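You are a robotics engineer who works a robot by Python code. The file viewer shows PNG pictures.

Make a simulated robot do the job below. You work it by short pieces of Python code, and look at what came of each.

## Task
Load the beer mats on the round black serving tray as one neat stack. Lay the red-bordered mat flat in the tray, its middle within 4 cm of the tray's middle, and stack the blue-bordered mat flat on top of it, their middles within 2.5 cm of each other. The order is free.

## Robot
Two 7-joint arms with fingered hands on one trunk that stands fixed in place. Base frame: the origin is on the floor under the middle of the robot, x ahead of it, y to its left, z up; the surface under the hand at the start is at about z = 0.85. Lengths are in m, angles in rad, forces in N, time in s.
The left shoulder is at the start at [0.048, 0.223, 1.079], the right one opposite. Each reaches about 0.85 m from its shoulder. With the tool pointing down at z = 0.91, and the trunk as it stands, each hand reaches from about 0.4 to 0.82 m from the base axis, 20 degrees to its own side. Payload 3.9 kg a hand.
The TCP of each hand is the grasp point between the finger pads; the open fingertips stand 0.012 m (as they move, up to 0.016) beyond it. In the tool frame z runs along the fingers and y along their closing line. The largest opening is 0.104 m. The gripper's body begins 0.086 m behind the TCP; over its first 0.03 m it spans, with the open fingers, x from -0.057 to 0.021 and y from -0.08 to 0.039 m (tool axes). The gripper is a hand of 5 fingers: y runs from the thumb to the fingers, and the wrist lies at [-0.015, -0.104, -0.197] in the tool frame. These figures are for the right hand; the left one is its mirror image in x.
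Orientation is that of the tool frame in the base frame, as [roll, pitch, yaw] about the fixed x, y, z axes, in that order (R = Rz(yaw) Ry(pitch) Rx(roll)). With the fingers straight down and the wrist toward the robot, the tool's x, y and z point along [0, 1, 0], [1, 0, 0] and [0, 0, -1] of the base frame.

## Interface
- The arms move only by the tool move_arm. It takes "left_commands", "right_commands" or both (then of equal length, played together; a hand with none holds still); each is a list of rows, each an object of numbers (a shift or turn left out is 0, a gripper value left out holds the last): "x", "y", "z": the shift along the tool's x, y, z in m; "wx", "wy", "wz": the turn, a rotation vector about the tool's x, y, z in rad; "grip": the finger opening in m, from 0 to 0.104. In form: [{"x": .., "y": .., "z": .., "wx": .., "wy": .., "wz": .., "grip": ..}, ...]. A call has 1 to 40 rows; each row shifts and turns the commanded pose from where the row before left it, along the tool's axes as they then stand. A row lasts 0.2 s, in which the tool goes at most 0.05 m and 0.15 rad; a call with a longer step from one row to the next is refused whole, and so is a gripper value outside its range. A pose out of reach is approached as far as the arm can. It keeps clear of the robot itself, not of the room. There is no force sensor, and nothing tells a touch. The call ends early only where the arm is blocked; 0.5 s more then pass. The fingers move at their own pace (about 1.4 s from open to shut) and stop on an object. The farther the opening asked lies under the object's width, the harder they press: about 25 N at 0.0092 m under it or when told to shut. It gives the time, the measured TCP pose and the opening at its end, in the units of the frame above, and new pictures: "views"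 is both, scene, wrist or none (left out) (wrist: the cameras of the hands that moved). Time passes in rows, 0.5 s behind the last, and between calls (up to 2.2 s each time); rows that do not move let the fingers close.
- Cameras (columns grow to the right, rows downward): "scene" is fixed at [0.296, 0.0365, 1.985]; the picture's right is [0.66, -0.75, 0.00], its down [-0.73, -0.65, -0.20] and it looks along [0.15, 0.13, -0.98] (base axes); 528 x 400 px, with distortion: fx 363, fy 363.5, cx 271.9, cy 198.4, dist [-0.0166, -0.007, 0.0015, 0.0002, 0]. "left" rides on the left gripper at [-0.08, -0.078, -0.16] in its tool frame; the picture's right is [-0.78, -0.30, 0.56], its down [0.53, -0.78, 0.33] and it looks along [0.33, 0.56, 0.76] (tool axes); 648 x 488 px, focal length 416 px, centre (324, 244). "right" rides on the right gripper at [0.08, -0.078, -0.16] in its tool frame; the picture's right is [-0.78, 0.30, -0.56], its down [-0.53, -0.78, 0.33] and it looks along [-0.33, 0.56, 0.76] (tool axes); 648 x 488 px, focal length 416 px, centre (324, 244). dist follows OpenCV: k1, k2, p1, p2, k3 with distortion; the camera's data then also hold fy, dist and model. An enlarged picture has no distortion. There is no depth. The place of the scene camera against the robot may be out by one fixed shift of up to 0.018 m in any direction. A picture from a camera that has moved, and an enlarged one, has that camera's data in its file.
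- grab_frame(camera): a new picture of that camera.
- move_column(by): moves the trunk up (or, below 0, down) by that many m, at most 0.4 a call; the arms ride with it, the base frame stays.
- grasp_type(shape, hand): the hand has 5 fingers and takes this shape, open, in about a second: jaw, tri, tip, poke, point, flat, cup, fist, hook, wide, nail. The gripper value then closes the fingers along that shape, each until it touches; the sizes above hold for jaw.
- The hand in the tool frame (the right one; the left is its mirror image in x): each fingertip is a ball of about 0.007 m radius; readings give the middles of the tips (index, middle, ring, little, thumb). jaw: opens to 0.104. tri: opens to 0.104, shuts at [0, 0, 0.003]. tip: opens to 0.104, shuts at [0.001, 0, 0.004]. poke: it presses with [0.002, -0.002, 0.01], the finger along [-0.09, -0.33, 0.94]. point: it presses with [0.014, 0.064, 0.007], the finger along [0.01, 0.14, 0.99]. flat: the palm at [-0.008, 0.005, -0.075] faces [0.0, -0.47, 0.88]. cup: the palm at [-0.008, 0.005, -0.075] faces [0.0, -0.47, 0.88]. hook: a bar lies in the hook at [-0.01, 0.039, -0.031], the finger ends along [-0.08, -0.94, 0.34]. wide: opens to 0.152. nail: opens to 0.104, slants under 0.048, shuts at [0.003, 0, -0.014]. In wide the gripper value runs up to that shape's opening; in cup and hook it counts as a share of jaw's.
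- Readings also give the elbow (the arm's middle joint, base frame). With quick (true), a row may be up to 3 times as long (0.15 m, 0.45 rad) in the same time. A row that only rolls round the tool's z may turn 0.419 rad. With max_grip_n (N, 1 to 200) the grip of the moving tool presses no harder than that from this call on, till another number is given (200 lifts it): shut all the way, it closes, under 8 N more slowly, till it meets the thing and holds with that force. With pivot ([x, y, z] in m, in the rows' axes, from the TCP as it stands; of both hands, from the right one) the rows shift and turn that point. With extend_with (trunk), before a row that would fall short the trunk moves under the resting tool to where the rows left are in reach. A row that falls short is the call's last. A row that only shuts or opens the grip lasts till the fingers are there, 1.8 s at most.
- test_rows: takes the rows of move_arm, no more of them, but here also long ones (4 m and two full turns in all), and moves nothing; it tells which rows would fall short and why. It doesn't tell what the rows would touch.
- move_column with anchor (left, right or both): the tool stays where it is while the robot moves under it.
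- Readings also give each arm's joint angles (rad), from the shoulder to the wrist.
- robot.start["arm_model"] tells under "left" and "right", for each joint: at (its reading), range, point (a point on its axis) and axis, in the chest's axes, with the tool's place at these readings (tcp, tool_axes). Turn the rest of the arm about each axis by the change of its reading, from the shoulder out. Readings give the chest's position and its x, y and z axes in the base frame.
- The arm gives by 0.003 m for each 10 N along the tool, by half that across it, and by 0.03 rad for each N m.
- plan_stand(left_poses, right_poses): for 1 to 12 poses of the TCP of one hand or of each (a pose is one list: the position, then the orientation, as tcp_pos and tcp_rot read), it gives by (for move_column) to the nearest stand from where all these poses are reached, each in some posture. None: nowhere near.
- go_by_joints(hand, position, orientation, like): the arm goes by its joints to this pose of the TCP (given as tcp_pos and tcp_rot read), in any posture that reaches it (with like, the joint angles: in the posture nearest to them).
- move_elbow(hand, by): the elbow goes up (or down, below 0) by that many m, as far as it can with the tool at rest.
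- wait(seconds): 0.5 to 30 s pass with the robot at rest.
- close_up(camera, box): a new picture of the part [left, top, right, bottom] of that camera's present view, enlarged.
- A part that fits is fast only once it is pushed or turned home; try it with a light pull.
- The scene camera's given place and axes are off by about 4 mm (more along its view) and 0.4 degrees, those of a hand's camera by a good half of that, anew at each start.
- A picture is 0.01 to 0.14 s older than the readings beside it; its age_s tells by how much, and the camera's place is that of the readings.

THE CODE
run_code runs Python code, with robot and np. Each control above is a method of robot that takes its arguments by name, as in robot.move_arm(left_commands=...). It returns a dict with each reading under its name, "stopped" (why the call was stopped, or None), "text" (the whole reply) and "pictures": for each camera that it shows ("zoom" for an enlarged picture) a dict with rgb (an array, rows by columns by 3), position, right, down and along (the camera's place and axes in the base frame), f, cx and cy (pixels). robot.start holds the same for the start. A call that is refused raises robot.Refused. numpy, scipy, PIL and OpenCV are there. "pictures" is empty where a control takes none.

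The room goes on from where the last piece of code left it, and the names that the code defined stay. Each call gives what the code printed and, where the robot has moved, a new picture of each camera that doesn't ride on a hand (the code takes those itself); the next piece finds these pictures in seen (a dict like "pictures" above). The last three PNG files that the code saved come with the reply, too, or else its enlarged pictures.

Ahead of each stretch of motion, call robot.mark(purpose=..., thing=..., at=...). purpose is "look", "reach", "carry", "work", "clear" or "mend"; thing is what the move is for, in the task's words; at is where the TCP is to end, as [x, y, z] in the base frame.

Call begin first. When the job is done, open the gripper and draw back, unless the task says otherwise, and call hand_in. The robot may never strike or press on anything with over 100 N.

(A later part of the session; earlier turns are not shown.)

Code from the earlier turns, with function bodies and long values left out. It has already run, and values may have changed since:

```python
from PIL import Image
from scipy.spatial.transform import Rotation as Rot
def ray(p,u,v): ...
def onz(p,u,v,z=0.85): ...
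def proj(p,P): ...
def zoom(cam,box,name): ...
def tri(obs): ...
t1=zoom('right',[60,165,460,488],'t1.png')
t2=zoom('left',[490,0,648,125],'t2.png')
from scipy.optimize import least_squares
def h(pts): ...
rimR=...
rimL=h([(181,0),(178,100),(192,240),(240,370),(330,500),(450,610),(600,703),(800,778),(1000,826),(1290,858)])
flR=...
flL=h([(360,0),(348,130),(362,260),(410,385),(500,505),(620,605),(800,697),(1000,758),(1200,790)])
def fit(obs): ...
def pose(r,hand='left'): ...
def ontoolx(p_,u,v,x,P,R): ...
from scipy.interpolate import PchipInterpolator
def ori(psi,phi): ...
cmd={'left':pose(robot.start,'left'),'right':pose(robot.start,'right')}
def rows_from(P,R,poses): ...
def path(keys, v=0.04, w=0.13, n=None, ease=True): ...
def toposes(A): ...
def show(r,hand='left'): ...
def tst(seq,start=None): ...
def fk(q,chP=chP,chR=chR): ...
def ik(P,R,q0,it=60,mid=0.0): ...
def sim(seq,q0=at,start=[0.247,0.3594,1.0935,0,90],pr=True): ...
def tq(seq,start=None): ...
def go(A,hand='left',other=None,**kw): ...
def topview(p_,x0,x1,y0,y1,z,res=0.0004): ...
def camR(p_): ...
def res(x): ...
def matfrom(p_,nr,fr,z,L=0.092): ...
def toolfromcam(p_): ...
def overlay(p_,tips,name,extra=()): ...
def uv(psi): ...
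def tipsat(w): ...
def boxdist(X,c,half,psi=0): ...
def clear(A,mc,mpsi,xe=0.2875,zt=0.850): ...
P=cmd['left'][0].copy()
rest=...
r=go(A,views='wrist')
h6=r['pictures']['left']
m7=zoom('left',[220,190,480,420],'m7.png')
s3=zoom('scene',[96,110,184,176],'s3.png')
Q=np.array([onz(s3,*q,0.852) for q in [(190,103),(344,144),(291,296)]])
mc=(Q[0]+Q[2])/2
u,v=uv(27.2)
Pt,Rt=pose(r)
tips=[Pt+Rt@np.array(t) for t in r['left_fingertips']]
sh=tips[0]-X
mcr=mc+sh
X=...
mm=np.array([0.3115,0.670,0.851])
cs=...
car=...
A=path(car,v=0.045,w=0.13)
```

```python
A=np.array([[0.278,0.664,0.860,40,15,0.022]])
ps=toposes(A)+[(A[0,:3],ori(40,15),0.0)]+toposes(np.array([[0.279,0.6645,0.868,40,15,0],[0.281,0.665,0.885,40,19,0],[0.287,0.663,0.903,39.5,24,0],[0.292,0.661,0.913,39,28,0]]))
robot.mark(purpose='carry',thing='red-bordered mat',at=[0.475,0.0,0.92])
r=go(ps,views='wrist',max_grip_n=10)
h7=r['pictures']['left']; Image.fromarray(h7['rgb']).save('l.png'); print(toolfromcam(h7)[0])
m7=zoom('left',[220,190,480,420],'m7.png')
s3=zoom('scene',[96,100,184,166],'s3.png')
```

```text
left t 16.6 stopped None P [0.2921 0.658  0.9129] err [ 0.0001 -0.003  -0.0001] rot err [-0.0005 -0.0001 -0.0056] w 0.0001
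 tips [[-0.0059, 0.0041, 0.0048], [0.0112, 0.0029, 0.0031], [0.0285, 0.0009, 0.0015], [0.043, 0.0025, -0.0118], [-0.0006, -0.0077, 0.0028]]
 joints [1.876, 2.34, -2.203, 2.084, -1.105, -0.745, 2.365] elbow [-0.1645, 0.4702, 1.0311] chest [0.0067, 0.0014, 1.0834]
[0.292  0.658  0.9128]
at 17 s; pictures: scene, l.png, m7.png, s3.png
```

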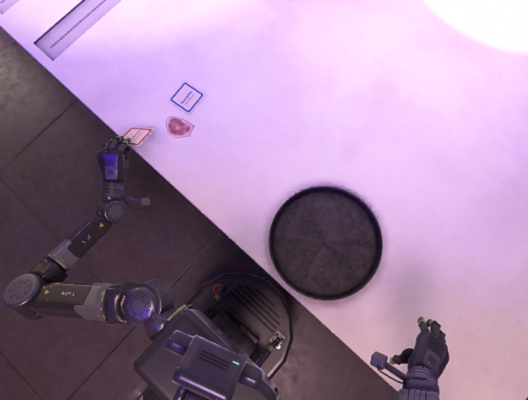

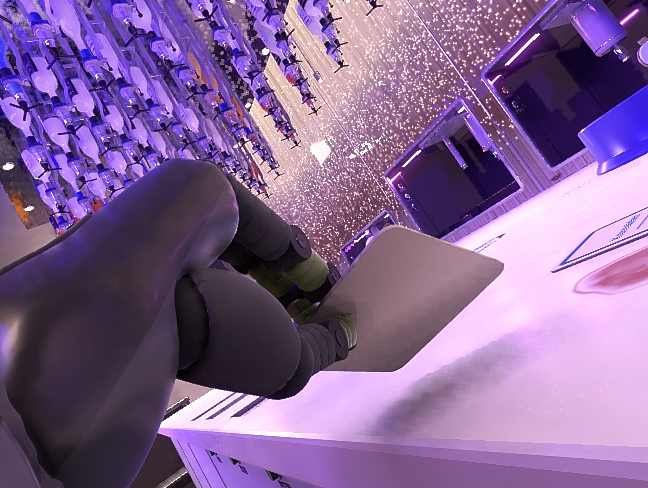

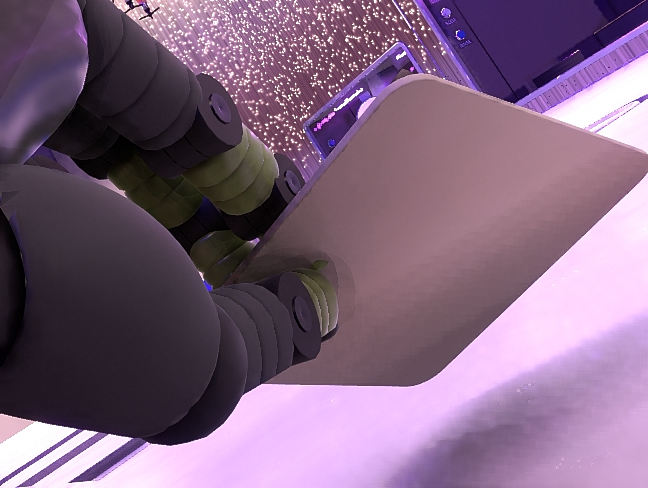

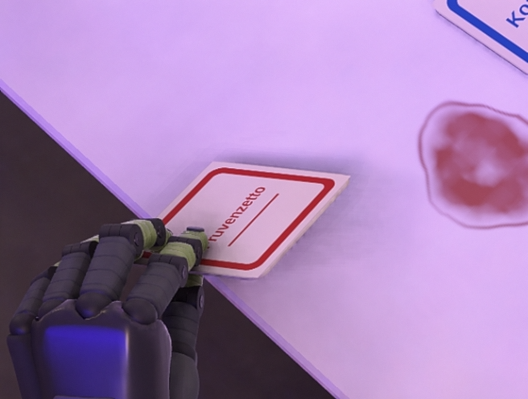

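```python
HL=0.046
def fitmat(obs,x0):
    # obs: list of (picture, side, points); mat frame: u far, v left, n up
    def res(x):
        R=Rot.from_rotvec(x[3:]).as_matrix(); o=[]
        for p_,side,ptsx,zoff in obs:
            ends={'near':[(-1,-1),(-1,1)],'far':[(1,-1),(1,1)],'right':[(-1,-1),(1,-1)],'left':[(-1,1),(1,1)]}[side]
            E=[x[:3]+R@np.array([a_*HL,b_*HL,zoff]) for a_,b_ in ends]; C=np.array(p_['position'])
            n=np.cross(E[0]-C,E[1]-C); n/=np.linalg.norm(n); dist=np.linalg.norm(x[:3]-C)
            o+=[ray(p_,*q)@n*dist*(1 if dist<0.6 else 0.3) for q in ptsx]
        return np.array(o)
    s=least_squares(res,x0,x_scale=[0.01]*3+[0.1]*3); return s.x[:3],Rot.from_rotvec(s.x[3:]).as_matrix(),np.abs(s.fun).max()
def shifted(p_,sh=np.array([0.0,0.0165,0.0])): return dict(p_,position=np.array(p_['position'])+sh)
S=shifted(s3)
obsL=[(m7,'near',[(255,250),(310,178),(372,100)],0.001),(m7,'right',[(440,77),(530,109),(630,145)],0.001),(h7,'far',[(495,279),(450,323),(408,364)],-0.001),(m7,'left',[(275,383),(340,385),(405,386)],-0.001)]
obsS=[(S,'far',[(214,162),(351,175)],0.001),(S,'right',[(351,175),(260,278)],0.001),(S,'near',[(260,278),(200,273)],0.001),(S,'left',[(214,162),(163,216)],0.001)]
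x0=np.r_[0.315,0.67,0.90,Rot.from_euler('xyz',[0,0.5,0.45]).as_rotvec()]
Pt,Rt=toolfromcam(h7)
for ob in(obsL,obsL+obsS):
    c_,Rm,e_=fitmat(ob,x0); print(c_,np.degrees(Rot.from_matrix(Rm).as_euler('xyz')),e_)
    print('in tool',Rt.T@(c_-Pt),'\n',Rt.T@Rm); print('tips in mat',[(Rm.T@(Pt+Rt@np.array(t)-c_)).round(4).tolist() for t in r['left_fingertips']])
    print('corners',[(c_+Rm@np.array([a_*HL,b_*HL,0])).round(3).tolist() for a_,b_ in((1,1),(1,-1),(-1,-1),(-1,1))])
```

```text
[0.3238 0.6579 0.8993] [-19.114   29.3338  20.0812] 0.0002066031401552682
in tool [-0.0202 -0.0004  0.028 ] 
 [[-0.2844  0.9461  0.1553]
 [-0.0464 -0.1755  0.9833]
 [ 0.9577  0.2724  0.0936]]
tips in mat [[-0.0265, 0.0064, 0.0045], [-0.033, 0.0223, 0.0058], [-0.0393, 0.0386, 0.0063], [-0.0562, 0.0484, 0.0089], [-0.0294, 0.0129, -0.0065]]
corners [[0.34, 0.71, 0.864], [0.383, 0.633, 0.89], [0.308, 0.606, 0.935], [0.264, 0.682, 0.909]]
[0.325  0.6595 0.8992] [-19.4769  29.5896  20.1545] 0.0004163939722893097
in tool [-0.0197  0.0005  0.0298] 
 [[-0.2826  0.9458  0.1608]
 [-0.0506 -0.1822  0.9819]
 [ 0.958   0.2693  0.0992]]
tips in mat [[-0.028, 0.0057, 0.0033], [-0.0344, 0.0216, 0.0047], [-0.0408, 0.0379, 0.0054], [-0.0577, 0.0477, 0.008], [-0.0309, 0.0123, -0.0076]]
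corners [[0.341, 0.711, 0.863], [0.385, 0.635, 0.89], [0.31, 0.608, 0.935], [0.265, 0.684, 0.909]]
at 17 s; pictures: none, as the robot has not moved
```

```python
def ori3(psi,phi,rol): return ori(psi,phi)@Rot.from_rotvec([0,0,np.radians(rol)]).as_matrix()
def ang3(R):
    zz=R[:,2]; psi=np.degrees(np.arctan2(zz[1],zz[0])); phi=np.degrees(np.arcsin(-zz[2]))
    M=ori(psi,phi).T@R; return psi,phi,np.degrees(np.arctan2(M[1,0],M[0,0]))
def path3(keys,v=0.04,w=0.13,n=None,ease=True):
    # keys: [x,y,z,psi,phi,grip,roll]
    K=np.array([list(k)+[0]*(7-len(k)) for k in keys],float)
    def dd(p,q): return max(np.linalg.norm(q[:3]-p[:3])/v,Rot.from_matrix(ori3(p[3],p[4],p[6]).T@ori3(q[3],q[4],q[6])).magnitude()/w,1e-9)
    T=np.r_[0,np.cumsum([max(dd(K[i],K[i+1]),1e-3) for i in range(len(K)-1)])]; f=PchipInterpolator(T,K,axis=0)
    tt=np.linspace(0,T[-1],400); D=f(tt); C=np.r_[0,np.cumsum([dd(D[i],D[i+1]) for i in range(len(D)-1)])]
    N=n or int(np.ceil(C[-1]+(1.8 if ease else 0))); sp=np.ones(N)
    if ease and N>=4: sp[0]=sp[-1]=0.35; sp[1]=sp[-2]=0.75
    return f(np.interp(np.cumsum(sp)/sp.sum()*C[-1],C,tt))
def toposes(A): return [(np.array(q[:3]),ori3(q[3],q[4],q[6] if len(q)>6 else 0),q[5]) for q in A]
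def tq3(A):
    ps=[(p_[0],p_[1]) for p_ in toposes(A)]
    return robot.test_rows(left_commands=rows_from(*cmd['left'],ps))['text'].split('\n')[0][:220]
mT=Rt.T@(c_-Pt); mR=Rt.T@Rm
def toolfor(centre,psim,theta,zf,mT,mR):
    u_,v_=uv(psim); foot=np.r_[np.array(centre)+HL*u_,zf+0.001]
    Rm_=Rot.from_euler('xyz',[0,np.radians(theta),np.radians(psim)]).as_matrix()
    cm=foot-HL*Rm_[:,0]; R=Rm_@mR.T; return cm-R@mT,R
trayC=np.array([0.478,-0.007])
body={'cam':[-0.08,-0.078,-0.16],'wrist':[0.015,-0.104,-0.197],'thenarR':[-0.021,-0.08,-0.086],'thenarL':[0.057,-0.08,-0.086],'little':[0.043,0.003,-0.012]}
for th in(40,46):
    Pp,Rp=toolfor(trayC,-56,th,0.858,mT,mR); print(th,Pp,ang3(Rp),{k:((Pp+Rp@t).round(3).tolist(),round(np.hypot(*((Pp+Rp@t)[:2]-trayC)),3)) for k,t in body.items()})
PSIM=-56
Pp,Rp=toolfor(trayC,PSIM,42,0.858,mT,mR); a3=ang3(Rp)
P=cmd['left'][0].copy()
car=[[*P,39,28,0,0],[0.315,0.648,0.955,35,42,0,0],[0.40,0.56,0.98,6,50,0,0],[0.49,0.28,0.98,-24,50,0,a3[2]*0.6],[Pp[0],Pp[1]+0.02,Pp[2]+0.05,a3[0],a3[1]+2,0,a3[2]],[Pp[0],Pp[1],Pp[2]+0.025,a3[0],a3[1],0,a3[2]]]
A=path3(car,v=0.045,w=0.13); print(len(A),tq3(A.tolist()+[[*Pp,a3[0],a3[1],0,a3[2]],[Pp[0]-0.01,Pp[1]+0.02,0.885,a3[0],60,0,a3[2]],[0.48,0.15,0.96,-20,80,0,0],[0.55,0.655,0.9,16,95,0,0]]))
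print([round(min((p_[0]+p_[1]@(mT+mR@np.array([a_*HL,b_*HL,0])))[2] for a_ in(-1,1) for b_ in(-1,1)),3) for p_ in toposes(A)])
```

```text
40 [0.4782 0.0119 0.9103] (np.float64(-37.34110023226636), np.float64(32.66932389117853), np.float64(21.22680864057873)) {'cam': ([0.299, 0.09, 0.911], np.float64(0.203)), 'wrist': ([0.338, 0.183, 0.94], np.float64(0.236)), 'thenarR': ([0.391, 0.09, 0.888], np.float64(0.13)), 'thenarL': ([0.447, 0.139, 0.911], np.float64(0.149)), 'little': ([0.502, 0.043, 0.932], np.float64(0.055))}
46 [0.4814 0.0071 0.9165] (np.float64(-35.9204533879876), np.float64(38.331134235111286), np.float64(23.67010582854371)) {'cam': ([0.303, 0.084, 0.934], np.float64(0.197)), 'wrist': ([0.344, 0.175, 0.969], np.float64(0.226)), 'thenarR': ([0.393, 0.087, 0.906], np.float64(0.126)), 'thenarL': ([0.451, 0.133, 0.93], np.float64(0.143)), 'little': ([0.506, 0.036, 0.94], np.float64(0.052))}
21 every row is in reach
[np.float64(0.868), np.float64(0.878), np.float64(0.891), np.float64(0.898), np.float64(0.903), np.float64(0.906), np.float64(0.907), np.float64(0.907), np.float64(0.908), np.float64(0.908), np.float64(0.908), np.float64(0.909), np.float64(0.909), np.float64(0.909), np.float64(0.91), np.float64(0.91), np.float64(0.911), np.float64(0.911), np.float64(0.908), np.float64(0.896), np.float64(0.884)]
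at 17 s; pictures: scene
```

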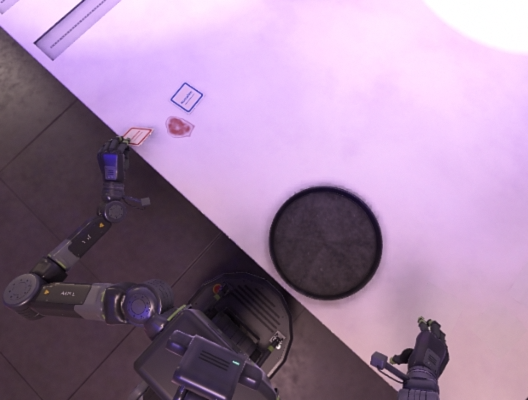

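```python
TH=47
Pp,Rp=toolfor(trayC,PSIM,TH,0.858,mT,mR); a3=ang3(Rp); print(Pp,a3)
car=[[*P,39,28,0,0],[0.315,0.648,0.955,35,42,0,0],[0.40,0.56,0.98,6,50,0,0],[0.49,0.28,0.98,-24,49,0,a3[2]*0.6],[Pp[0],Pp[1]+0.035,Pp[2]+0.05,a3[0],a3[1]+2,0,a3[2]],[Pp[0],Pp[1],Pp[2]+0.022,a3[0],a3[1],0,a3[2]]]
A=path3(car,v=0.045,w=0.13); t_=tq3(A); print(len(A),t_)
if t_.startswith('every'):
    robot.mark(purpose='carry',thing='red-bordered mat',at=[float(x) for x in Pp])
    r=go(A,views='wrist')
    h8=r['pictures']['left']; Image.fromarray(h8['rgb']).save('l.png'); print(toolfromcam(h8)[0])
    m7=zoom('left',[230,190,530,420],'m7.png')
    s3=zoom('scene',[250,180,400,300],'s3.png')
```

```text
[0.482  0.0063 0.9174] (np.float64(-35.64259371550008), np.float64(39.26959394838654), np.float64(24.113544485147454))
21 every row is in reach
left t 22.4 stopped None P [0.4815 0.0064 0.9385] err [-0.0005  0.0001 -0.0009] rot err [0.0022 0.0024 0.0008] w 0.0001
 tips [[-0.0072, 0.0042, 0.0043], [0.0107, 0.0025, 0.0032], [0.0276, 0.0001, 0.0008], [0.043, 0.0025, -0.0118], [-0.0012, -0.0086, 0.0027]]
 joints [-1.042, 2.461, 0.778, 2.239, -0.709, -0.752, 2.086] elbow [0.295, 0.4185, 1.1706] chest [0.0089, -0.0009, 1.0823]
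[0.4804 0.0059 0.9377]
at 22 s; pictures: scene, l.png, m7.png, s3.png
```

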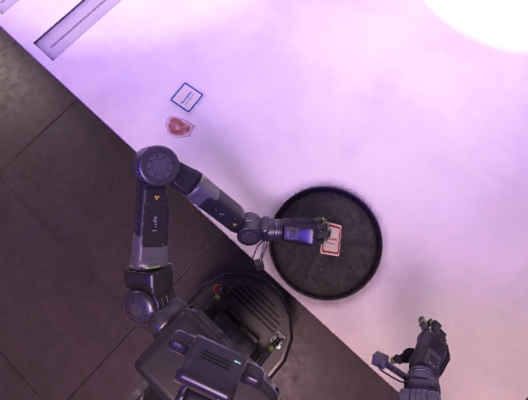

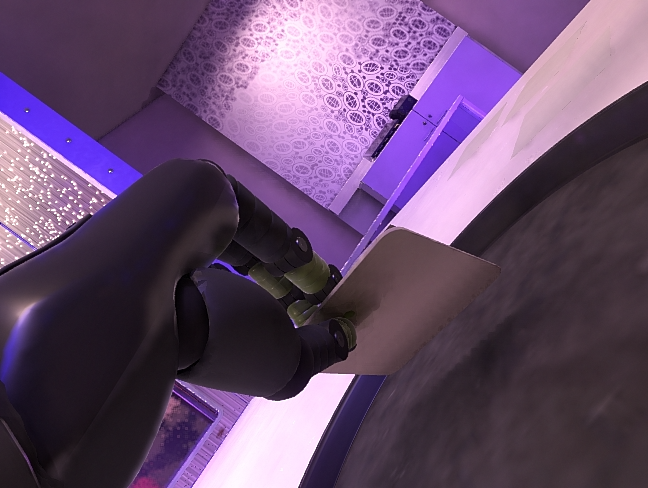

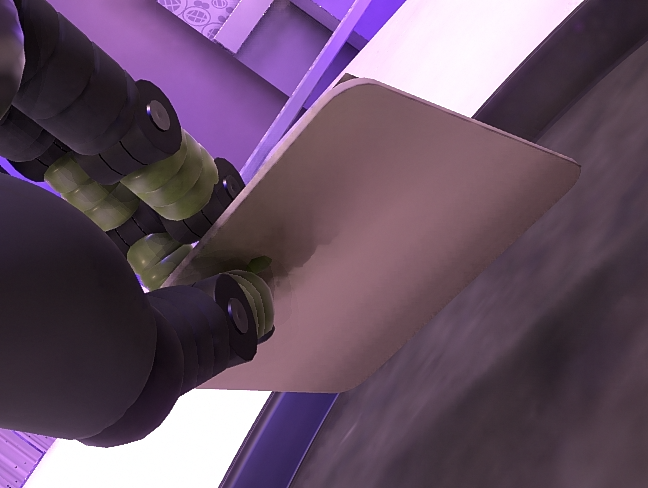

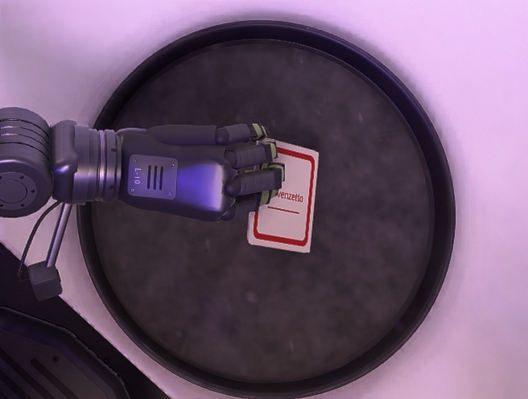

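```python
def bright(p_,name,g=0.45,k=1.5,s=2):
    im=p_['rgb'].astype(float); H,W=im.shape[:2]
    Image.fromarray(np.clip((im/255)**g*255*k,0,255).astype('uint8')).resize((W*s,H*s),Image.LANCZOS).save(name)
bright(h8,'b.png')
```

```text
at 22 s; pictures: b.png
```

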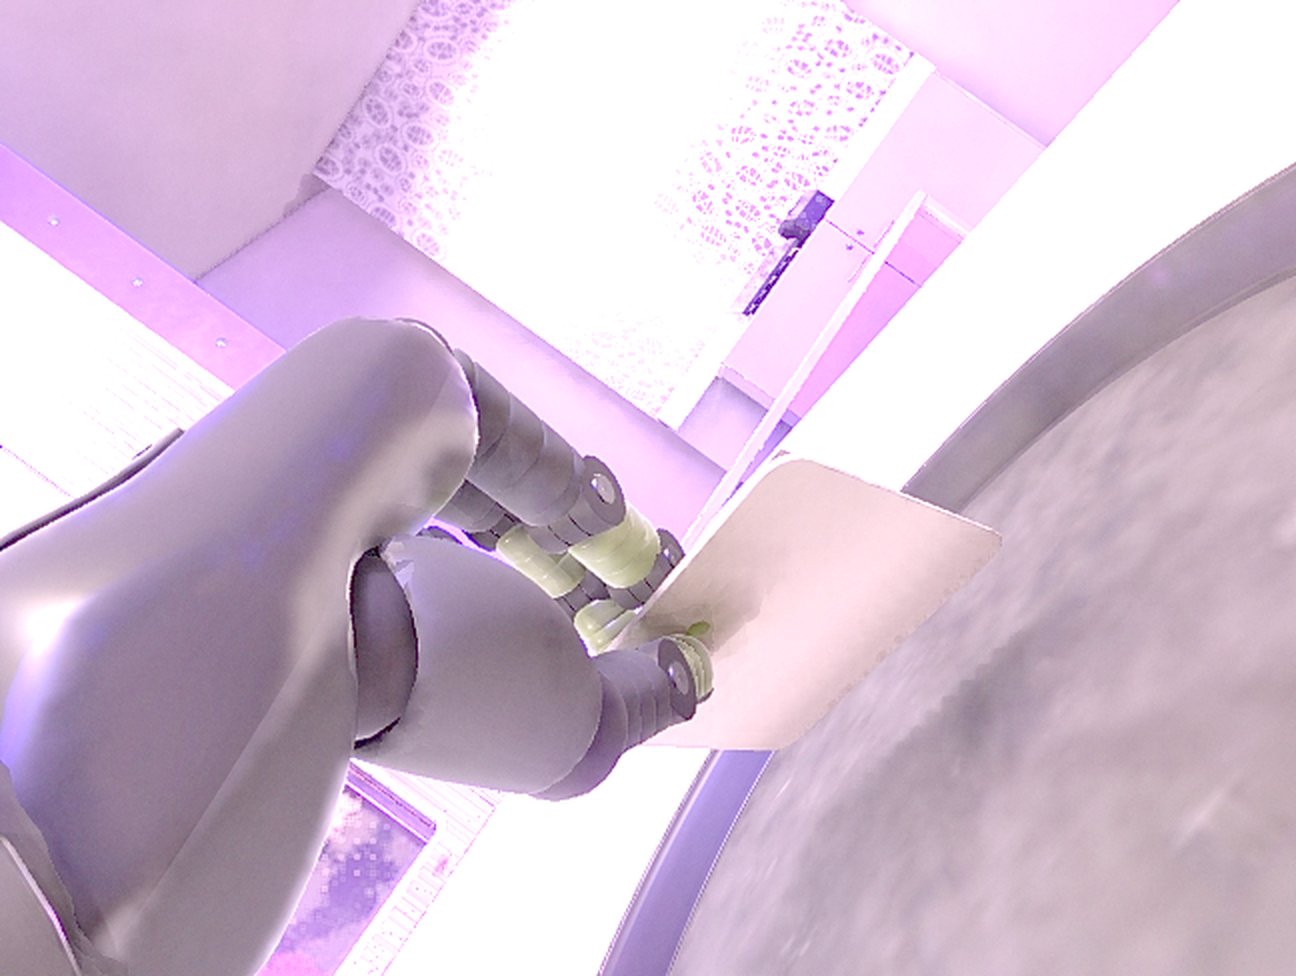

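```python
rim8=h([(1295,163),(1150,262),(1020,368),(905,485),(712,750),(650,862),(598,972)])
fl8=h([(1295,277),(1200,327),(1100,397),(1030,452),(968,507),(775,755),(720,862),(678,972)])
print('rim',fit([(t1,rimR),(t2,rimL),(h8,rim8)]))
print('floor',fit([(t1,flR),(t2,flL),(h8,fl8)]))
print('floor R+8',fit([(t1,flR),(h8,fl8)]))
print('scratch',tri([(t1,*h([(605,748)])[0]),(h8,*h([(1208,810)])[0])]))
obsL=[(m7,'near',[(195,248),(260,172),(320,105)],0.001),(m7,'right',[(390,87),(480,123),(570,159)],0.001),(m7,'far',[(565,192),(470,282),(365,382)],-0.001),(m7,'left',[(205,388),(270,391),(335,392)],-0.001)]
Pt,Rt=toolfromcam(h8)
c2,Rm2,e_=fitmat(obsL,np.r_[Pt+Rt@mT,Rot.from_matrix(Rt@mR).as_rotvec()]); print(c2,np.degrees(Rot.from_matrix(Rm2).as_euler('xyz')),e_,Rt.T@(c2-Pt))
print('corners',[(c2+Rm2@np.array([a_*HL,b_*HL,0])).round(4).tolist() for a_,b_ in((1,1),(1,-1),(-1,-1),(-1,1))])
```

```text
rim (array([ 0.4788, -0.0108,  0.1748,  0.8759]), np.float64(0.004788557667065124))
floor (array([ 0.479 , -0.0118,  0.1574,  0.8552]), np.float64(0.005762401762490654))
floor R+8 (array([ 0.4782, -0.0113,  0.1583,  0.855 ]), np.float64(0.005569389566310312))
scratch (array([0.419 , 0.0014, 0.8514]), [np.float64(0.0027912039240098837), np.float64(0.0027912039240099266)])
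[ 0.4838 -0.0166  0.9132] [  3.3186  45.6671 -52.4456] 0.00034750522476260394 [-0.0186 -0.0014  0.0277]
corners [[0.541, -0.0156, 0.8822], [0.4659, -0.0685, 0.8785], [0.4267, -0.0176, 0.9443], [0.5018, 0.0354, 0.948]]
at 22 s; pictures: none, as the robot has not moved
```

```python
mT=Rt.T@(c2-Pt); mR=Rt.T@Rm2
trayC=np.array([0.479,-0.009]); PSIM=-53
def release(centre,psim,theta,zf,mT,mR):
    Pp,Rp=toolfor(centre,psim,theta,zf,mT,mR); u_,v_=uv(psim); U=np.r_[u_,0]; V=np.r_[v_,0]
    foot=np.r_[np.array(centre)+HL*u_,zf]
    th0=Pp+Rp@np.array([-0.001,-0.008,0.003])-foot; print('thumb start',-th0@U,th0[2],th0@V)
    ps=[]
    for back,up,w_,dp in [(-th0@U+0.003,th0[2]-0.002,0.012,1),(0.069,0.038,0.028,6),(0.081,0.026,0.042,12),(0.093,0.017,0.05,18),(0.104,0.013,0.05,22),(0.110,0.013,0.05,24)]:
        R=Rot.from_rotvec(V*np.radians(dp)).as_matrix()@Rp
        X=foot-back*U+np.array([0,0,up])+(th0@V)*V
        ps.append((X-R@np.array([-0.001,-(w_/2+0.0075),0.003]),R,w_))
    return (Pp,Rp),ps
(Pp,Rp),rel=release(trayC,PSIM,TH,0.855,mT,mR)
print(cmd['left'][0],ang3(cmd['left'][1]),Pp,ang3(Rp))
def lerp(p,q,s,g): return (p[0]+(q[0]-p[0])*s,p[1]@Rot.from_rotvec(Rot.from_matrix(p[1].T@q[1]).as_rotvec()*s).as_matrix(),g)
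down=[lerp(cmd['left'],(Pp,Rp),s,0.0) for s in(0.25,0.65,0.9,1.0)]
for p_ in down[-1:]+rel: print(p_[0],np.round(ang3(p_[1]),1),{k:round((p_[0]+p_[1]@t)[2],3) for k,t in body.items()})
def tqp(ps): return robot.test_rows(left_commands=rows_from(*cmd['left'],[(p_[0],p_[1]) for p_ in ps]))['text'].split('\n')[0][:260]
nxt=toposes([[0.46,0.06,0.95,-25,68,0.05,20],[0.48,0.25,0.97,-10,82,0.05,5],[0.55,0.655,0.9,10,95,0.04,0]])
print(tqp(down+rel+nxt))
```

```text
thumb start 0.054526268967951375 0.05129307342555178 0.012232266984765303
[0.482  0.0063 0.9394] (np.float64(-35.64259371550008), np.float64(39.26959394838654), np.float64(24.113544485147457)) [0.4848 0.0018 0.9141] (np.float64(-34.99819012014908), np.float64(41.27967160944889), np.float64(22.151556814853315))
[0.4848 0.0018 0.9141] [-35.   41.3  22.2] {'cam': np.float64(0.943), 'wrist': np.float64(0.976), 'thenarR': np.float64(0.909), 'thenarL': np.float64(0.931), 'little': np.float64(0.936)}
[0.4847 0.0004 0.9158] [-34.7  42.2  22.6] {'cam': np.float64(0.947), 'wrist': np.float64(0.981), 'thenarR': np.float64(0.913), 'thenarL': np.float64(0.935), 'little': np.float64(0.938)}
[0.481  0.0031 0.9088] [-33.1  47.   24.9] {'cam': np.float64(0.954), 'wrist': np.float64(0.993), 'thenarR': np.float64(0.916), 'thenarL': np.float64(0.938), 'little': np.float64(0.932)}
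[0.4772 0.0061 0.8989] [-30.5  52.6  28.2] {'cam': np.float64(0.961), 'wrist': np.float64(1.004), 'thenarR': np.float64(0.918), 'thenarL': np.float64(0.941), 'little': np.float64(0.922)}
[0.4726 0.011  0.8893] [-27.   58.   32.5] {'cam': np.float64(0.967), 'wrist': np.float64(1.014), 'thenarR': np.float64(0.921), 'thenarL': np.float64(0.943), 'little': np.float64(0.913)}
[0.4667 0.0189 0.8834] [-23.8  61.6  36.2] {'cam': np.float64(0.972), 'wrist': np.float64(1.021), 'thenarR': np.float64(0.922), 'thenarL': np.float64(0.944), 'little': np.float64(0.907)}
[0.4634 0.0233 0.8824] [-21.9  63.3  38.4] {'cam': np.float64(0.976), 'wrist': np.float64(1.026), 'thenarR': np.float64(0.925), 'thenarL': np.float64(0.947), 'little': np.float64(0.906)}
every row is in reach
at 22 s; pictures: scene
```

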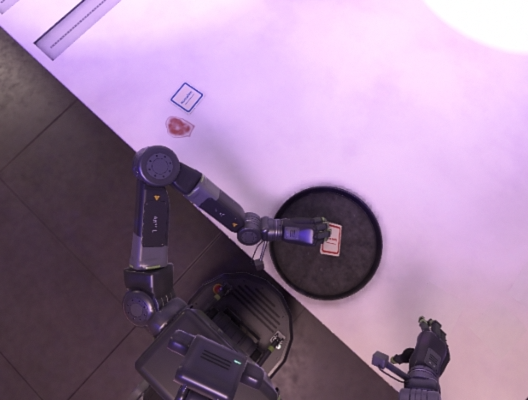

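```python
robot.mark(purpose='carry',thing='red-bordered mat',at=[float(x) for x in rel[-1][0]])
r=go(down+rel,views='wrist')
h9=r['pictures']['left']; bright(h9,'l.png',g=0.7,k=1.2,s=1); print(toolfromcam(h9)[0])
s3=zoom('scene',[250,180,400,300],'s3.png')
```

```text
left t 24.8 stopped None P [0.464  0.0219 0.8828] err [ 0.0006 -0.0014  0.0004] rot err [-0.0025 -0.0005 -0.0065] w 0.0493
 tips [[-0.0061, 0.0319, 0.0038], [0.011, 0.0318, 0.0041], [0.0279, 0.0325, 0.0004], [0.0425, 0.0349, -0.012], [-0.0005, -0.0333, 0.0028]]
 joints [-0.923, 2.562, 0.766, 2.231, 0.021, -0.531, 1.649] elbow [0.2973, 0.3904, 1.2082] chest [0.0094, -0.0008, 1.0845]
[0.4628 0.0231 0.8817]
at 25 s; pictures: scene, l.png, s3.png
```

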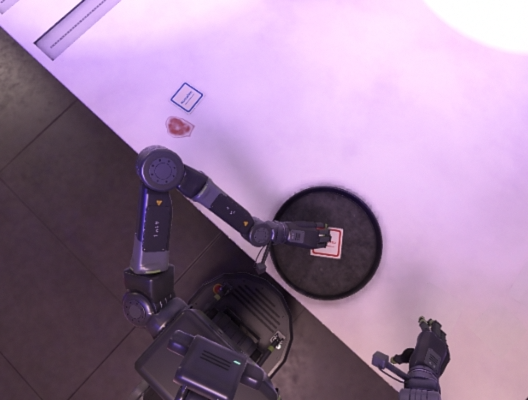

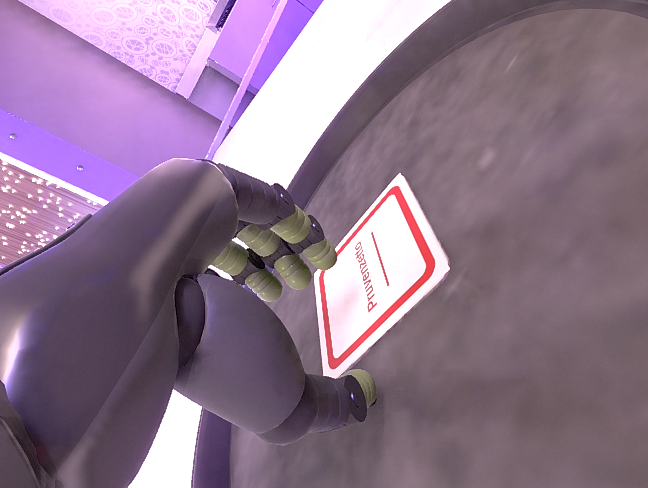

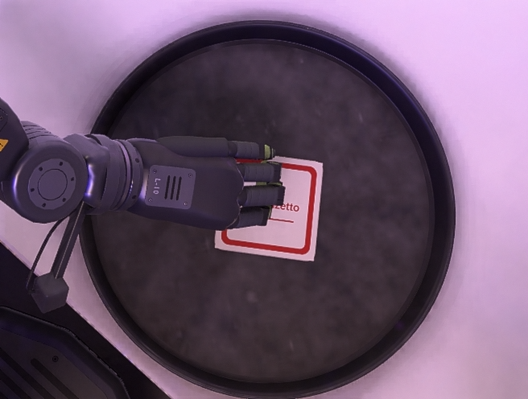

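```python
for zz in (0.854,0.856,0.858): print(matfrom(h9,(450,268),(400,172),zz))
S=shifted(s3); Q=np.array([onz(S,*q,0.857) for q in [(324,162),(314,262),(214,248)]]); print(Q,(Q[0]+Q[2])/2,np.linalg.norm(Q[0]-Q[1]),np.linalg.norm(Q[2]-Q[1]),np.degrees(np.arctan2(*(Q[1]-Q[2])[[1,0]])))
s2b=zoom('scene',[143,65,231,131],'s2.png')
bs2=np.array([onz(shifted(s2b),*q,0.852) for q in [(250,92),(376,179),(274,301),(154,211)]]); print(bs2.mean(0))
bc=np.array([0.5425,0.6565]); u,v=uv(6.5)
land=bc+0.034*u-0.012*v
P=cmd['left'][0].copy(); a3=ang3(cmd['left'][1])
to_blue=[[*P,a3[0],a3[1],0.05,a3[2]],[P[0]-0.002,P[1]+0.012,0.925,a3[0]+2,a3[1]+3,0.05,a3[2]-4],[0.48,0.13,0.965,-16,76,0.045,18],[0.53,0.42,0.955,-2,88,0.036,2],[land[0],land[1]-0.02,0.91,6.5,91,0.036,0],[*land,0.89,6.5,91,0.036,0]]
A=path3(to_blue,v=0.047,w=0.14)
rest=[[*land,0.86,6.5,91,0,0],[land[0]-0.035,land[1]+0.075,0.86,6.5,91,0,0],[0.47,0.72,0.862,7,97,0,0],[0.335,0.70,0.862,27,97,0,0],[0.30,0.69,0.89,35,80,0,0],[0.267,0.68,0.882,40,55,0,0],[0.267,0.68,0.862,40,30,0,0],[0.277,0.687,0.858,40,15,0,0],[0.292,0.685,0.913,39,28,0,0],[0.315,0.66,0.955,35,42,0,0],[0.40,0.56,0.98,6,50,0,0],[0.49,0.28,0.98,-24,49,0,13],[0.485,0.0,0.914,-35,41,0,22],[0.463,0.023,0.882,-22,63,0,38]]
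print(len(A),tq3(A.tolist()+rest))
```

```text
(array([ 0.4881, -0.0201,  0.854 ]), np.float64(-55.62340624233957), np.float64(0.0950006485298209))
(array([ 0.485 , -0.0186,  0.856 ]), np.float64(-55.62340624233958), np.float64(0.093426486996601))
(array([ 0.4818, -0.017 ,  0.858 ]), np.float64(-55.62340624233957), np.float64(0.09185232546338107))
[[ 0.5449 -0.0237  0.857 ]
 [ 0.467  -0.0755  0.857 ]
 [ 0.4155  0.0018  0.857 ]] [ 0.4802 -0.0109  0.857 ] 0.09355911385258169 0.09293806429123763 -56.33484009901128
[0.5407 0.6562 0.852 ]
18 left hand would fall short: row 20 (row 20: joint 1, 5 at its end (1 is at the shoulder); short by 0.033 m and 0.0 rad; another posture of the arm reaches the last pose; with extend_with the robot looks for a place from
at 25 s; pictures: scene, s2.png
```

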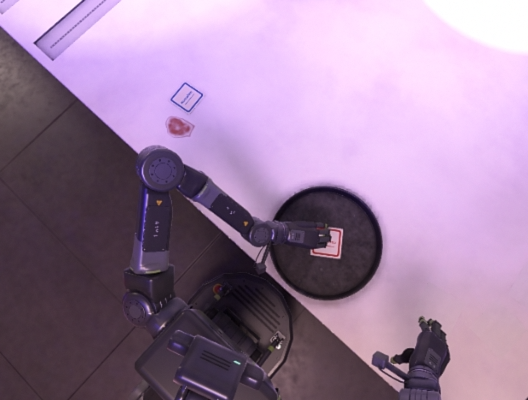

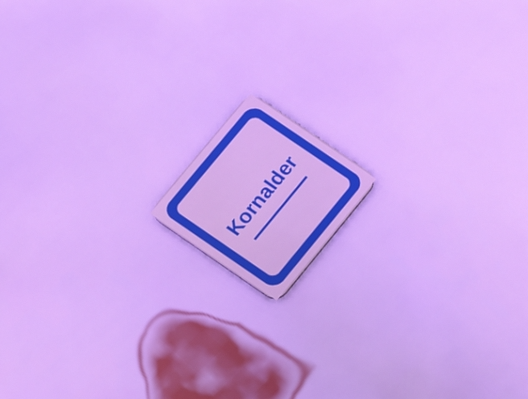

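```python
def short(t): return t[:150]
for nm,mid in {
 'near':[[0.46,0.13,0.965,-10,76,0.045,18],[0.44,0.42,0.965,6,88,0.036,2],[0.52,0.60,0.92,8,91,0.036,0]],
 'nearer':[[0.44,0.15,0.965,-10,78,0.045,15],[0.40,0.42,0.96,10,90,0.036,0],[0.49,0.60,0.92,10,91,0.036,0]],
 'yawfirst':[[0.48,0.13,0.965,0,80,0.045,10],[0.53,0.42,0.955,20,90,0.036,0],[land[0],land[1]-0.04,0.91,12,91,0.036,0]],
 'yawlate':[[0.48,0.13,0.965,-30,80,0.045,15],[0.53,0.42,0.955,-25,90,0.036,0],[land[0],land[1]-0.04,0.91,-3,91,0.036,0]],
 'low':[[0.48,0.13,0.94,-20,80,0.045,15],[0.53,0.42,0.92,-5,91,0.036,0],[land[0],land[1]-0.04,0.90,4,91,0.036,0]],
 'high':[[0.48,0.13,1.0,-20,80,0.045,15],[0.52,0.42,1.02,-5,91,0.036,0],[land[0],land[1]-0.04,0.93,4,91,0.036,0]]}.items():
    kk=to_blue[:2]+mid+to_blue[-1:]
    A_=path3(kk,v=0.047,w=0.14); print(nm,len(A_),short(tq3(A_.tolist()+rest)))
q=np.array(r['left_joint angles'])
for p_ in toposes(A.tolist()+rest[:4]):
    q,e_=ik(p_[0],p_[1],q); print(p_[0].round(3),q.round(2),round(e_,3),fk(q)[2][3].round(2))
```

```text
near 19 left hand would fall short: row 21 (row 21: joint 1, 5 at its end (1 is at the shoulder); short by 0.032 m and 0.0 rad; another posture of the arm rea
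nearer 20 left hand would fall short: row 22 (row 22: the arm is stretched; short by 0.016 m and 0.0 rad; another posture of the arm reaches the last pose; with
yawfirst 21 left hand would fall short: row 23 (row 23: joint 1, 5 at its end (1 is at the shoulder); short by 0.041 m and 0.0 rad; another posture of the arm rea
yawlate 17 left hand would fall short: row 19 (row 19: joint 1, 5 at its end (1 is at the shoulder); short by 0.042 m and 0.0 rad; another posture of the arm rea
low 18 left hand would fall short: row 20 (row 20: joint 1, 5 at its end (1 is at the shoulder); short by 0.038 m and 0.0 rad; another posture of the arm rea
high 18 left hand would fall short: row 20 (row 20: joint 1, 5 at its end (1 is at the shoulder); short by 0.033 m and 0.0 rad; another posture of the arm rea
[0.462 0.026 0.898] [-0.85  2.57  0.76  2.24  0.11 -0.52  1.64] 0.0 [0.29 0.39 1.22]
[0.461 0.036 0.927] [-0.72  2.57  0.74  2.27  0.29 -0.49  1.63] 0.0 [0.27 0.39 1.25]
[0.465 0.061 0.946] [-0.58  2.56  0.66  2.27  0.45 -0.44  1.65] 0.0 [0.24 0.39 1.28]
[0.472 0.094 0.96 ] [-0.46  2.57  0.55  2.25  0.61 -0.37  1.64] 0.0 [0.22 0.39 1.3 ]
[0.481 0.135 0.965] [-0.36  2.57  0.42  2.22  0.77 -0.29  1.57] 0.001 [0.19 0.39 1.32]
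[0.489 0.179 0.965] [-0.29  2.57  0.29  2.18  0.94 -0.22  1.45] 0.002 [0.18 0.4  1.32]
[0.496 0.222 0.964] [-0.24  2.57  0.17  2.13  1.22 -0.17  1.2 ] 0.002 [0.17 0.4  1.33]
[0.503 0.266 0.962] [-0.21  2.57 -0.04  2.07  0.99  0.03  1.53] 0.151 [0.16 0.4  1.33]
[0.51  0.31  0.961] [-0.22  2.57 -0.12  2.    0.41  0.09  2.12] 0.139 [0.16 0.4  1.33]
[0.518 0.354 0.959] [-0.23  2.57 -0.16  1.9  -0.01  0.15  2.52] 0.076 [0.16 0.4  1.33]
[0.526 0.398 0.956] [-0.26  2.57 -0.19  1.8  -0.15  0.22  2.63] 0.013 [0.17 0.4  1.32]
[0.535 0.441 0.953] [-0.29  2.52 -0.21  1.67 -0.16  0.3   2.61] 0.0 [0.17 0.42 1.31]
[0.546 0.484 0.949] [-0.36  2.47 -0.21  1.52 -0.16  0.38  2.59] 0.0 [0.19 0.43 1.29]
[0.558 0.526 0.942] [-0.45  2.42 -0.18  1.35 -0.15  0.46  2.58] 0.0 [0.2  0.44 1.27]
[0.569 0.568 0.932] [-0.57  2.37 -0.13  1.16 -0.14  0.55  2.55] 0.0 [0.21 0.45 1.24]
[0.577 0.61  0.918] [-0.72  2.31 -0.04  0.94 -0.12  0.65  2.49] 0.0 [0.23 0.46 1.21]
[0.578 0.638 0.902] [-0.86  2.28  0.05  0.76 -0.08  0.73  2.43] 0.0 [0.24 0.47 1.18]
[0.578 0.648 0.89 ] [-0.94  2.26  0.1   0.69 -0.06  0.75  2.39] 0.0 [0.24 0.47 1.16]
[0.578 0.648 0.86 ] [-1.01  2.25  0.14  0.69 -0.04  0.71  2.36] 0.0 [0.25 0.48 1.15]
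[0.543 0.723 0.86 ] [-1.15  2.35  0.45  0.03  0.33  1.78  2.19] 0.853 [0.28 0.45 1.13]
[0.47  0.72  0.862] [-1.15  2.57  0.53  0.03  0.43  2.01  2.74] 1.192 [0.32 0.39 1.14]
[0.335 0.7   0.862] [-1.15  2.57  1.22  0.03  1.15  2.01  3.  ] 2.596 [0.32 0.38 1.15]
at 25 s; pictures: scene
```

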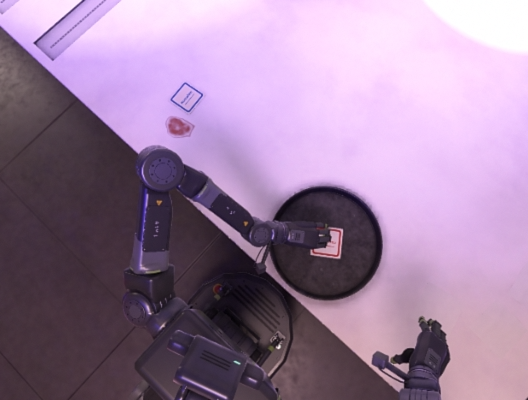

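```python
W=0.06; FH=W/2+0.0075
land=bc+(0.058-FH)*u-0.013*v
leg=land-0.006*u+np.array([-0.046,0.064])
rest=[[*land,0.86,6.5,90,0,0],[*(land+leg)/2,0.86,6.5,90,0,0],[*leg,0.86,6.5,90,0,0],[0.45,0.715,0.862,7,95,0,0],[0.325,0.70,0.862,27,95,0,0],[0.30,0.69,0.89,35,80,0,0],[0.267,0.68,0.882,40,55,0,0],[0.267,0.68,0.862,40,30,0,0],[0.277,0.687,0.858,40,15,0,0],[0.292,0.685,0.913,39,28,0,0],[0.315,0.66,0.955,35,42,0,0],[0.40,0.56,0.98,6,50,0,0],[0.49,0.28,0.98,-24,49,0,13],[0.485,0.0,0.914,-35,41,0,22],[0.463,0.023,0.882,-22,63,0,38]]
routes={
 'direct':[[0.48,0.13,0.955,-16,76,0.055,18],[0.52,0.42,0.95,-2,88,W,2],[land[0]-0.004,land[1]-0.03,0.91,6.5,90,W,0]],
 'near':[[0.46,0.13,0.955,-10,76,0.055,18],[0.45,0.42,0.955,6,88,W,2],[0.52,0.60,0.915,8,90,W,0]],
 'nearer':[[0.44,0.15,0.96,-10,78,0.055,15],[0.40,0.42,0.955,10,90,W,0],[0.49,0.60,0.915,10,90,W,0]]}
AA={}
for nm,mid in routes.items():
    kk=to_blue[:2]+mid+[[*land,0.885,6.5,90,W,0]]
    AA[nm]=path3(kk,v=0.047,w=0.14); print(nm,len(AA[nm]),short(tq3(AA[nm].tolist()+rest)))
print(land,leg)
```

```text
direct 18 every row is in reach
near 19 every row is in reach
nearer 20 every row is in reach
[0.5643 0.6459] [0.5124 0.7092]
at 25 s; pictures: scene
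```

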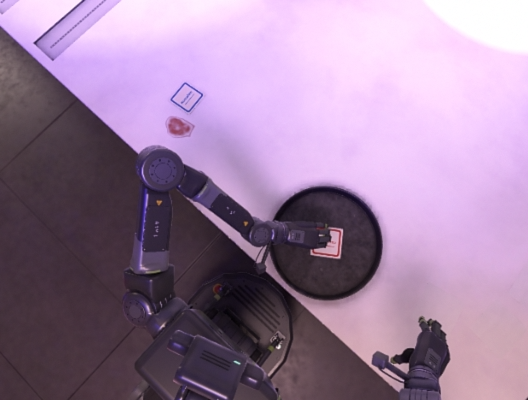

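```python
robot.mark(purpose='reach',thing='blue-bordered mat',at=[float(land[0]),float(land[1]),0.86])
r=go(AA['direct'],views='wrist')
h10=r['pictures']['left']; Image.fromarray(h10['rgb']).save('l.png'); print(toolfromcam(h10)[0])
m7=zoom('left',[220,200,520,470],'m7.png')
s3=zoom('scene',[250,180,400,300],'s3.png')
```

```text
left t 29.4 stopped None P [0.5623 0.6457 0.8853] err [-0.002  -0.0002  0.0003] rot err [-0.0056 -0.001  -0.0018] w 0.0584
 tips [[-0.0052, 0.0371, 0.0046], [0.0114, 0.0368, 0.0037], [0.0287, 0.0368, 0.0007], [0.043, 0.0386, -0.012], [0.0, -0.0384, 0.0035]]
 joints [-0.941, 2.023, 0.623, 0.862, 2.325, -0.742, -0.436] elbow [0.1934, 0.5117, 1.1367] chest [0.0084, 0.0003, 1.0838]
[0.5632 0.646  0.8852]
at 29 s; pictures: scene, l.png, m7.png, s3.png
```

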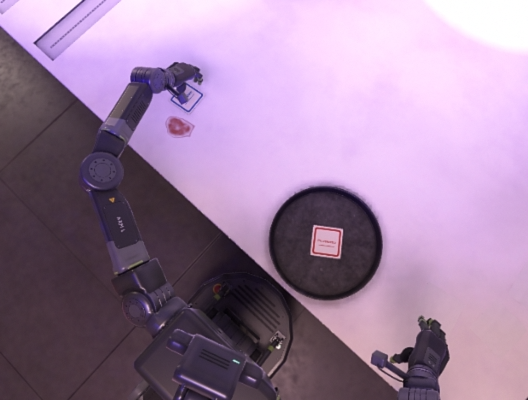

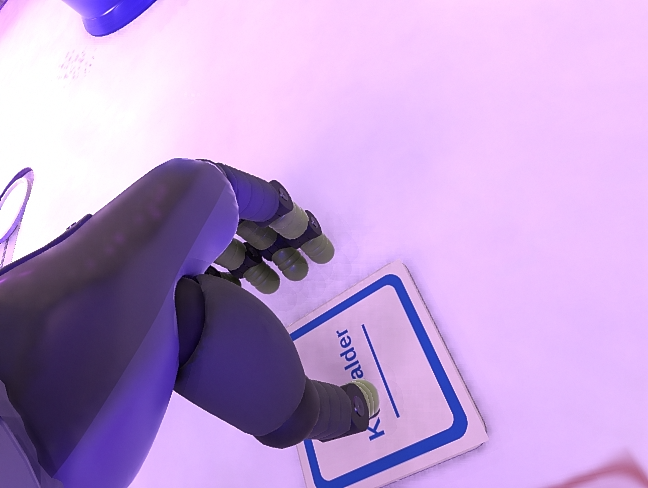

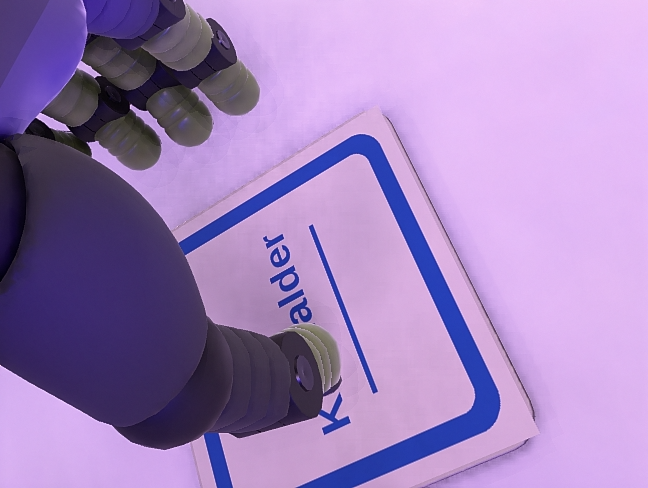

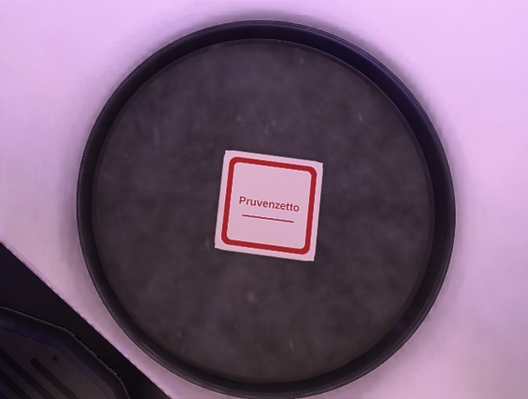

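```python
S=shifted(s3); Qr=np.array([onz(S,*q,0.857) for q in [(324,162),(314,262),(214,248),(225,150)]]); redC=Qr.mean(0); print('red',redC)
for zz in(0.85,0.852,0.854): print(matfrom(m7,(538,433),(378,105),zz))
Pt,Rt=toolfromcam(h10); print([(Pt+Rt@np.array(t)).round(4).tolist() for t in r['left_fingertips']])
print('index seen',onz(m7,233,90,0.8805))
```

```text
red [ 0.4799 -0.0111  0.857 ]
(array([0.5437, 0.6579, 0.85  ]), np.float64(6.090781958355463), np.float64(0.09371232097254945))
(array([0.5432, 0.6569, 0.852 ]), np.float64(6.090781958355453), np.float64(0.09274919331609975))
(array([0.5427, 0.6558, 0.854 ]), np.float64(6.090781958355436), np.float64(0.09178606565965018))
[[0.6007, 0.645, 0.8809], [0.5985, 0.6615, 0.8818], [0.5966, 0.6787, 0.8848], [0.5967, 0.693, 0.8976], [0.5251, 0.6418, 0.8815]]
index seen [0.6044 0.6463 0.8805]
at 29 s; pictures: none, as the robot has not moved
```

```python
l2=land-0.002*u
A=np.array([[*land,0.876,6.3,90,W,0],[*l2,0.866,6.3,90,W,0],[*l2,0.860,6.3,90,W,0]])
robot.mark(purpose='reach',thing='blue-bordered mat',at=[float(l2[0]),float(l2[1]),0.86])
r=go(A,views='wrist')
h11=r['pictures']['left']; print(toolfromcam(h11)[0])
m7=zoom('left',[220,180,520,450],'m7.png')
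```

```text
left t 30.3 stopped None P [0.5621 0.6458 0.8635] err [-0.0003  0.0001  0.0035] rot err [-0.0056 -0.001  -0.0053] w 0.0585
 tips [[-0.0052, 0.0371, 0.0046], [0.0114, 0.0368, 0.0037], [0.0287, 0.0368, 0.0007], [0.043, 0.0386, -0.012], [0.001, -0.0374, 0.004]]
 joints [-1.004, 2.019, 0.644, 0.864, 2.349, -0.7, -0.456] elbow [0.196, 0.5132, 1.1326] chest [0.0076, 0.0006, 1.0842]
[0.5614 0.644  0.8637]
at 30 s; pictures: scene, m7.png
```

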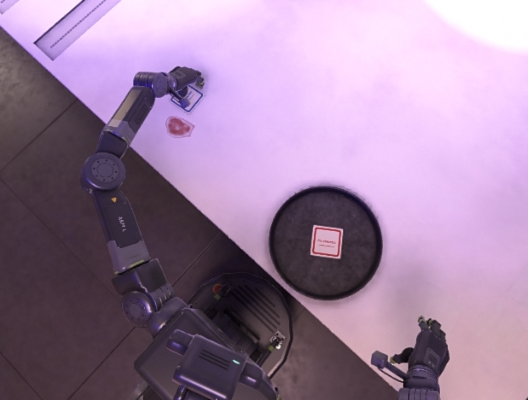

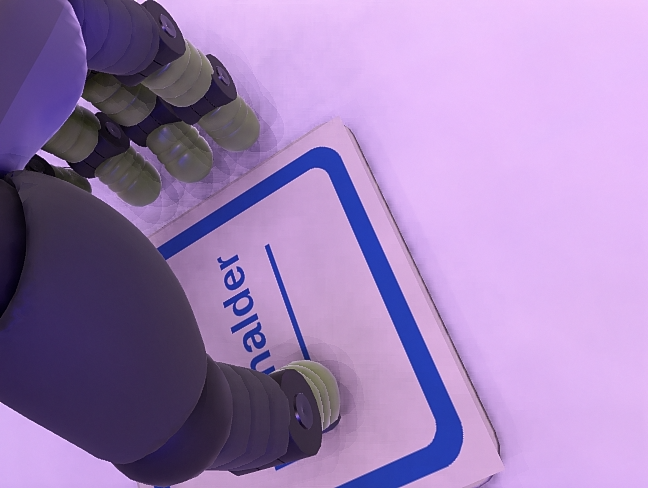

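```python
d=leg-l2
A=np.array([[*(l2+s*d),0.8608,6.3,90,W,0] for s in(0.1,0.35,0.65,0.9,1.0)])
robot.mark(purpose='work',thing='blue-bordered mat',at=[float(leg[0]),float(leg[1]),0.861])
r=go(A,views='wrist')
h12=r['pictures']['left']; Image.fromarray(h12['rgb']).save('l.png'); print(toolfromcam(h12)[0])
m7=zoom('left',[220,180,520,450],'m7.png')
```

```text
left t 31.8 stopped None P [0.5111 0.7084 0.8636] err [-0.0013 -0.0008  0.0028] rot err [ 0.0006 -0.003  -0.0042] w 0.0593
 tips [[-0.0052, 0.0371, 0.0046], [0.0114, 0.0368, 0.0037], [0.0287, 0.0368, 0.0007], [0.043, 0.0386, -0.012], [0.0013, -0.039, 0.0034]]
 joints [-1.065, 1.932, 0.731, 0.698, 2.436, -0.829, -0.689] elbow [0.1726, 0.5257, 1.1134] chest [0.0078, 0.0011, 1.084]
[0.5107 0.7079 0.862 ]
at 32 s; pictures: scene, l.png, m7.png
```

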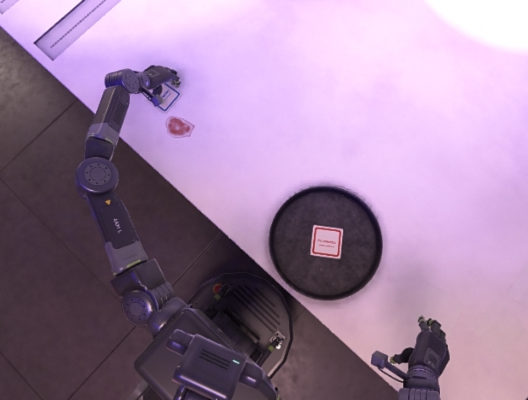

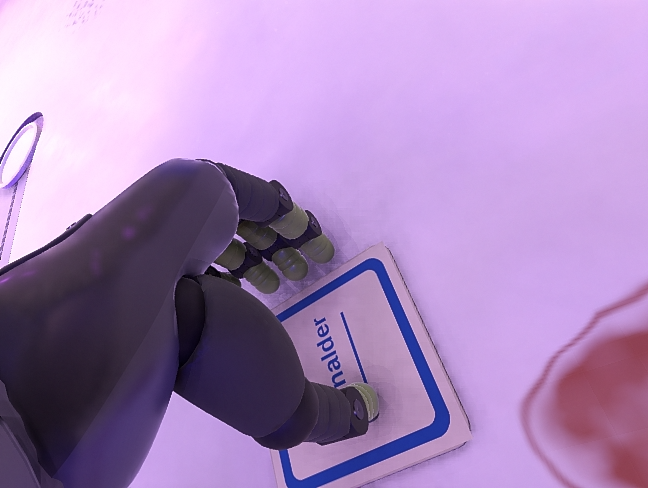

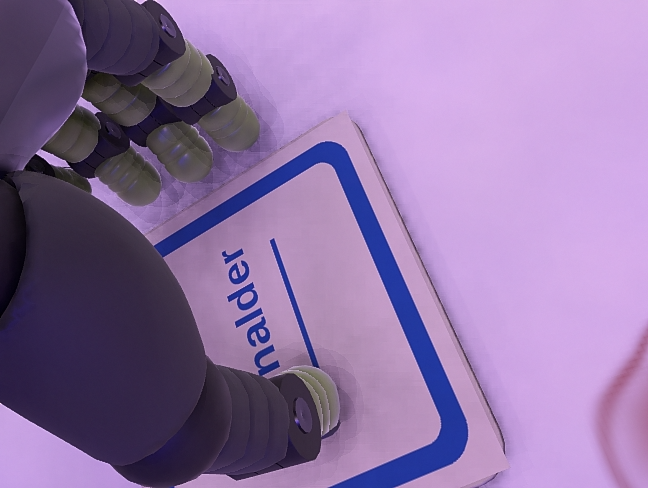

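```python
mc,mpsi,l_=matfrom(m7,(509,467),(347,112),0.8525); print(mc,mpsi,l_)
u,v=uv(mpsi)
print('thumb seen',onz(m7,312,398,0.8585),'index seen',onz(m7,233,125,0.858))
Pt,Rt=toolfromcam(h12); T=[(Pt+Rt@np.array(t)) for t in r['left_fingertips']]
for t in T: print(((t-mc)[:2]@u).round(4),((t-mc)[:2]@v).round(4),t[2].round(4))
P=cmd['left'][0].copy(); th=P[:2]-FH*uv(6.3)[0]; print('thumb',th)
thEnd=np.array([0.326,0.697])
ss=np.array([0.04,0.15,0.31,0.48,0.65,0.81,0.94,1.0])
A=np.array([[*(th+s*(thEnd-th)+FH*uv(6.3+33.7*s)[0]),0.8608,6.3+33.7*s,90,W,0] for s in ss]); print(A)
rest=[[0.325,0.72,0.861,40,90,0,0],[0.30,0.71,0.885,40,80,0,0],[0.267,0.695,0.882,40,55,0,0],[0.267,0.695,0.862,40,30,0,0],[0.277,0.703,0.858,40,15,0,0],[0.292,0.70,0.913,39,28,0,0],[0.315,0.67,0.955,35,42,0,0],[0.40,0.56,0.98,6,50,0,0],[0.49,0.28,0.98,-24,49,0,13],[0.485,0.0,0.914,-35,41,0,22],[0.463,0.023,0.882,-22,63,0,38]]
print(tq3(A.tolist()+rest))
```

```text
[0.4914 0.7168 0.8525] 5.4185277832122 0.09139601816230984
thumb seen [0.474  0.7037 0.8585] index seen [0.5514 0.7075 0.858 ]
0.0556 -0.0152 0.8573
0.055 0.0013 0.8582
0.0546 0.0186 0.8612
0.0562 0.033 0.8739
-0.0206 -0.0102 0.8587
thumb [0.4751 0.7051]
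[[ 0.5063  0.7098  0.8608  7.648  90.      0.06    0.    ]
 [ 0.4895  0.7113  0.8608 11.355  90.      0.06    0.    ]
 [ 0.4648  0.7134  0.8608 16.747  90.      0.06    0.    ]
 [ 0.4382  0.7156  0.8608 22.476  90.      0.06    0.    ]
 [ 0.4112  0.7176  0.8608 28.205  90.      0.06    0.    ]
 [ 0.3856  0.7193  0.8608 33.597  90.      0.06    0.    ]
 [ 0.3645  0.7206  0.8608 37.978  90.      0.06    0.    ]
 [ 0.3547  0.7211  0.8608 40.     90.      0.06    0.    ]]
every row is in reach
at 32 s; pictures: scene
```

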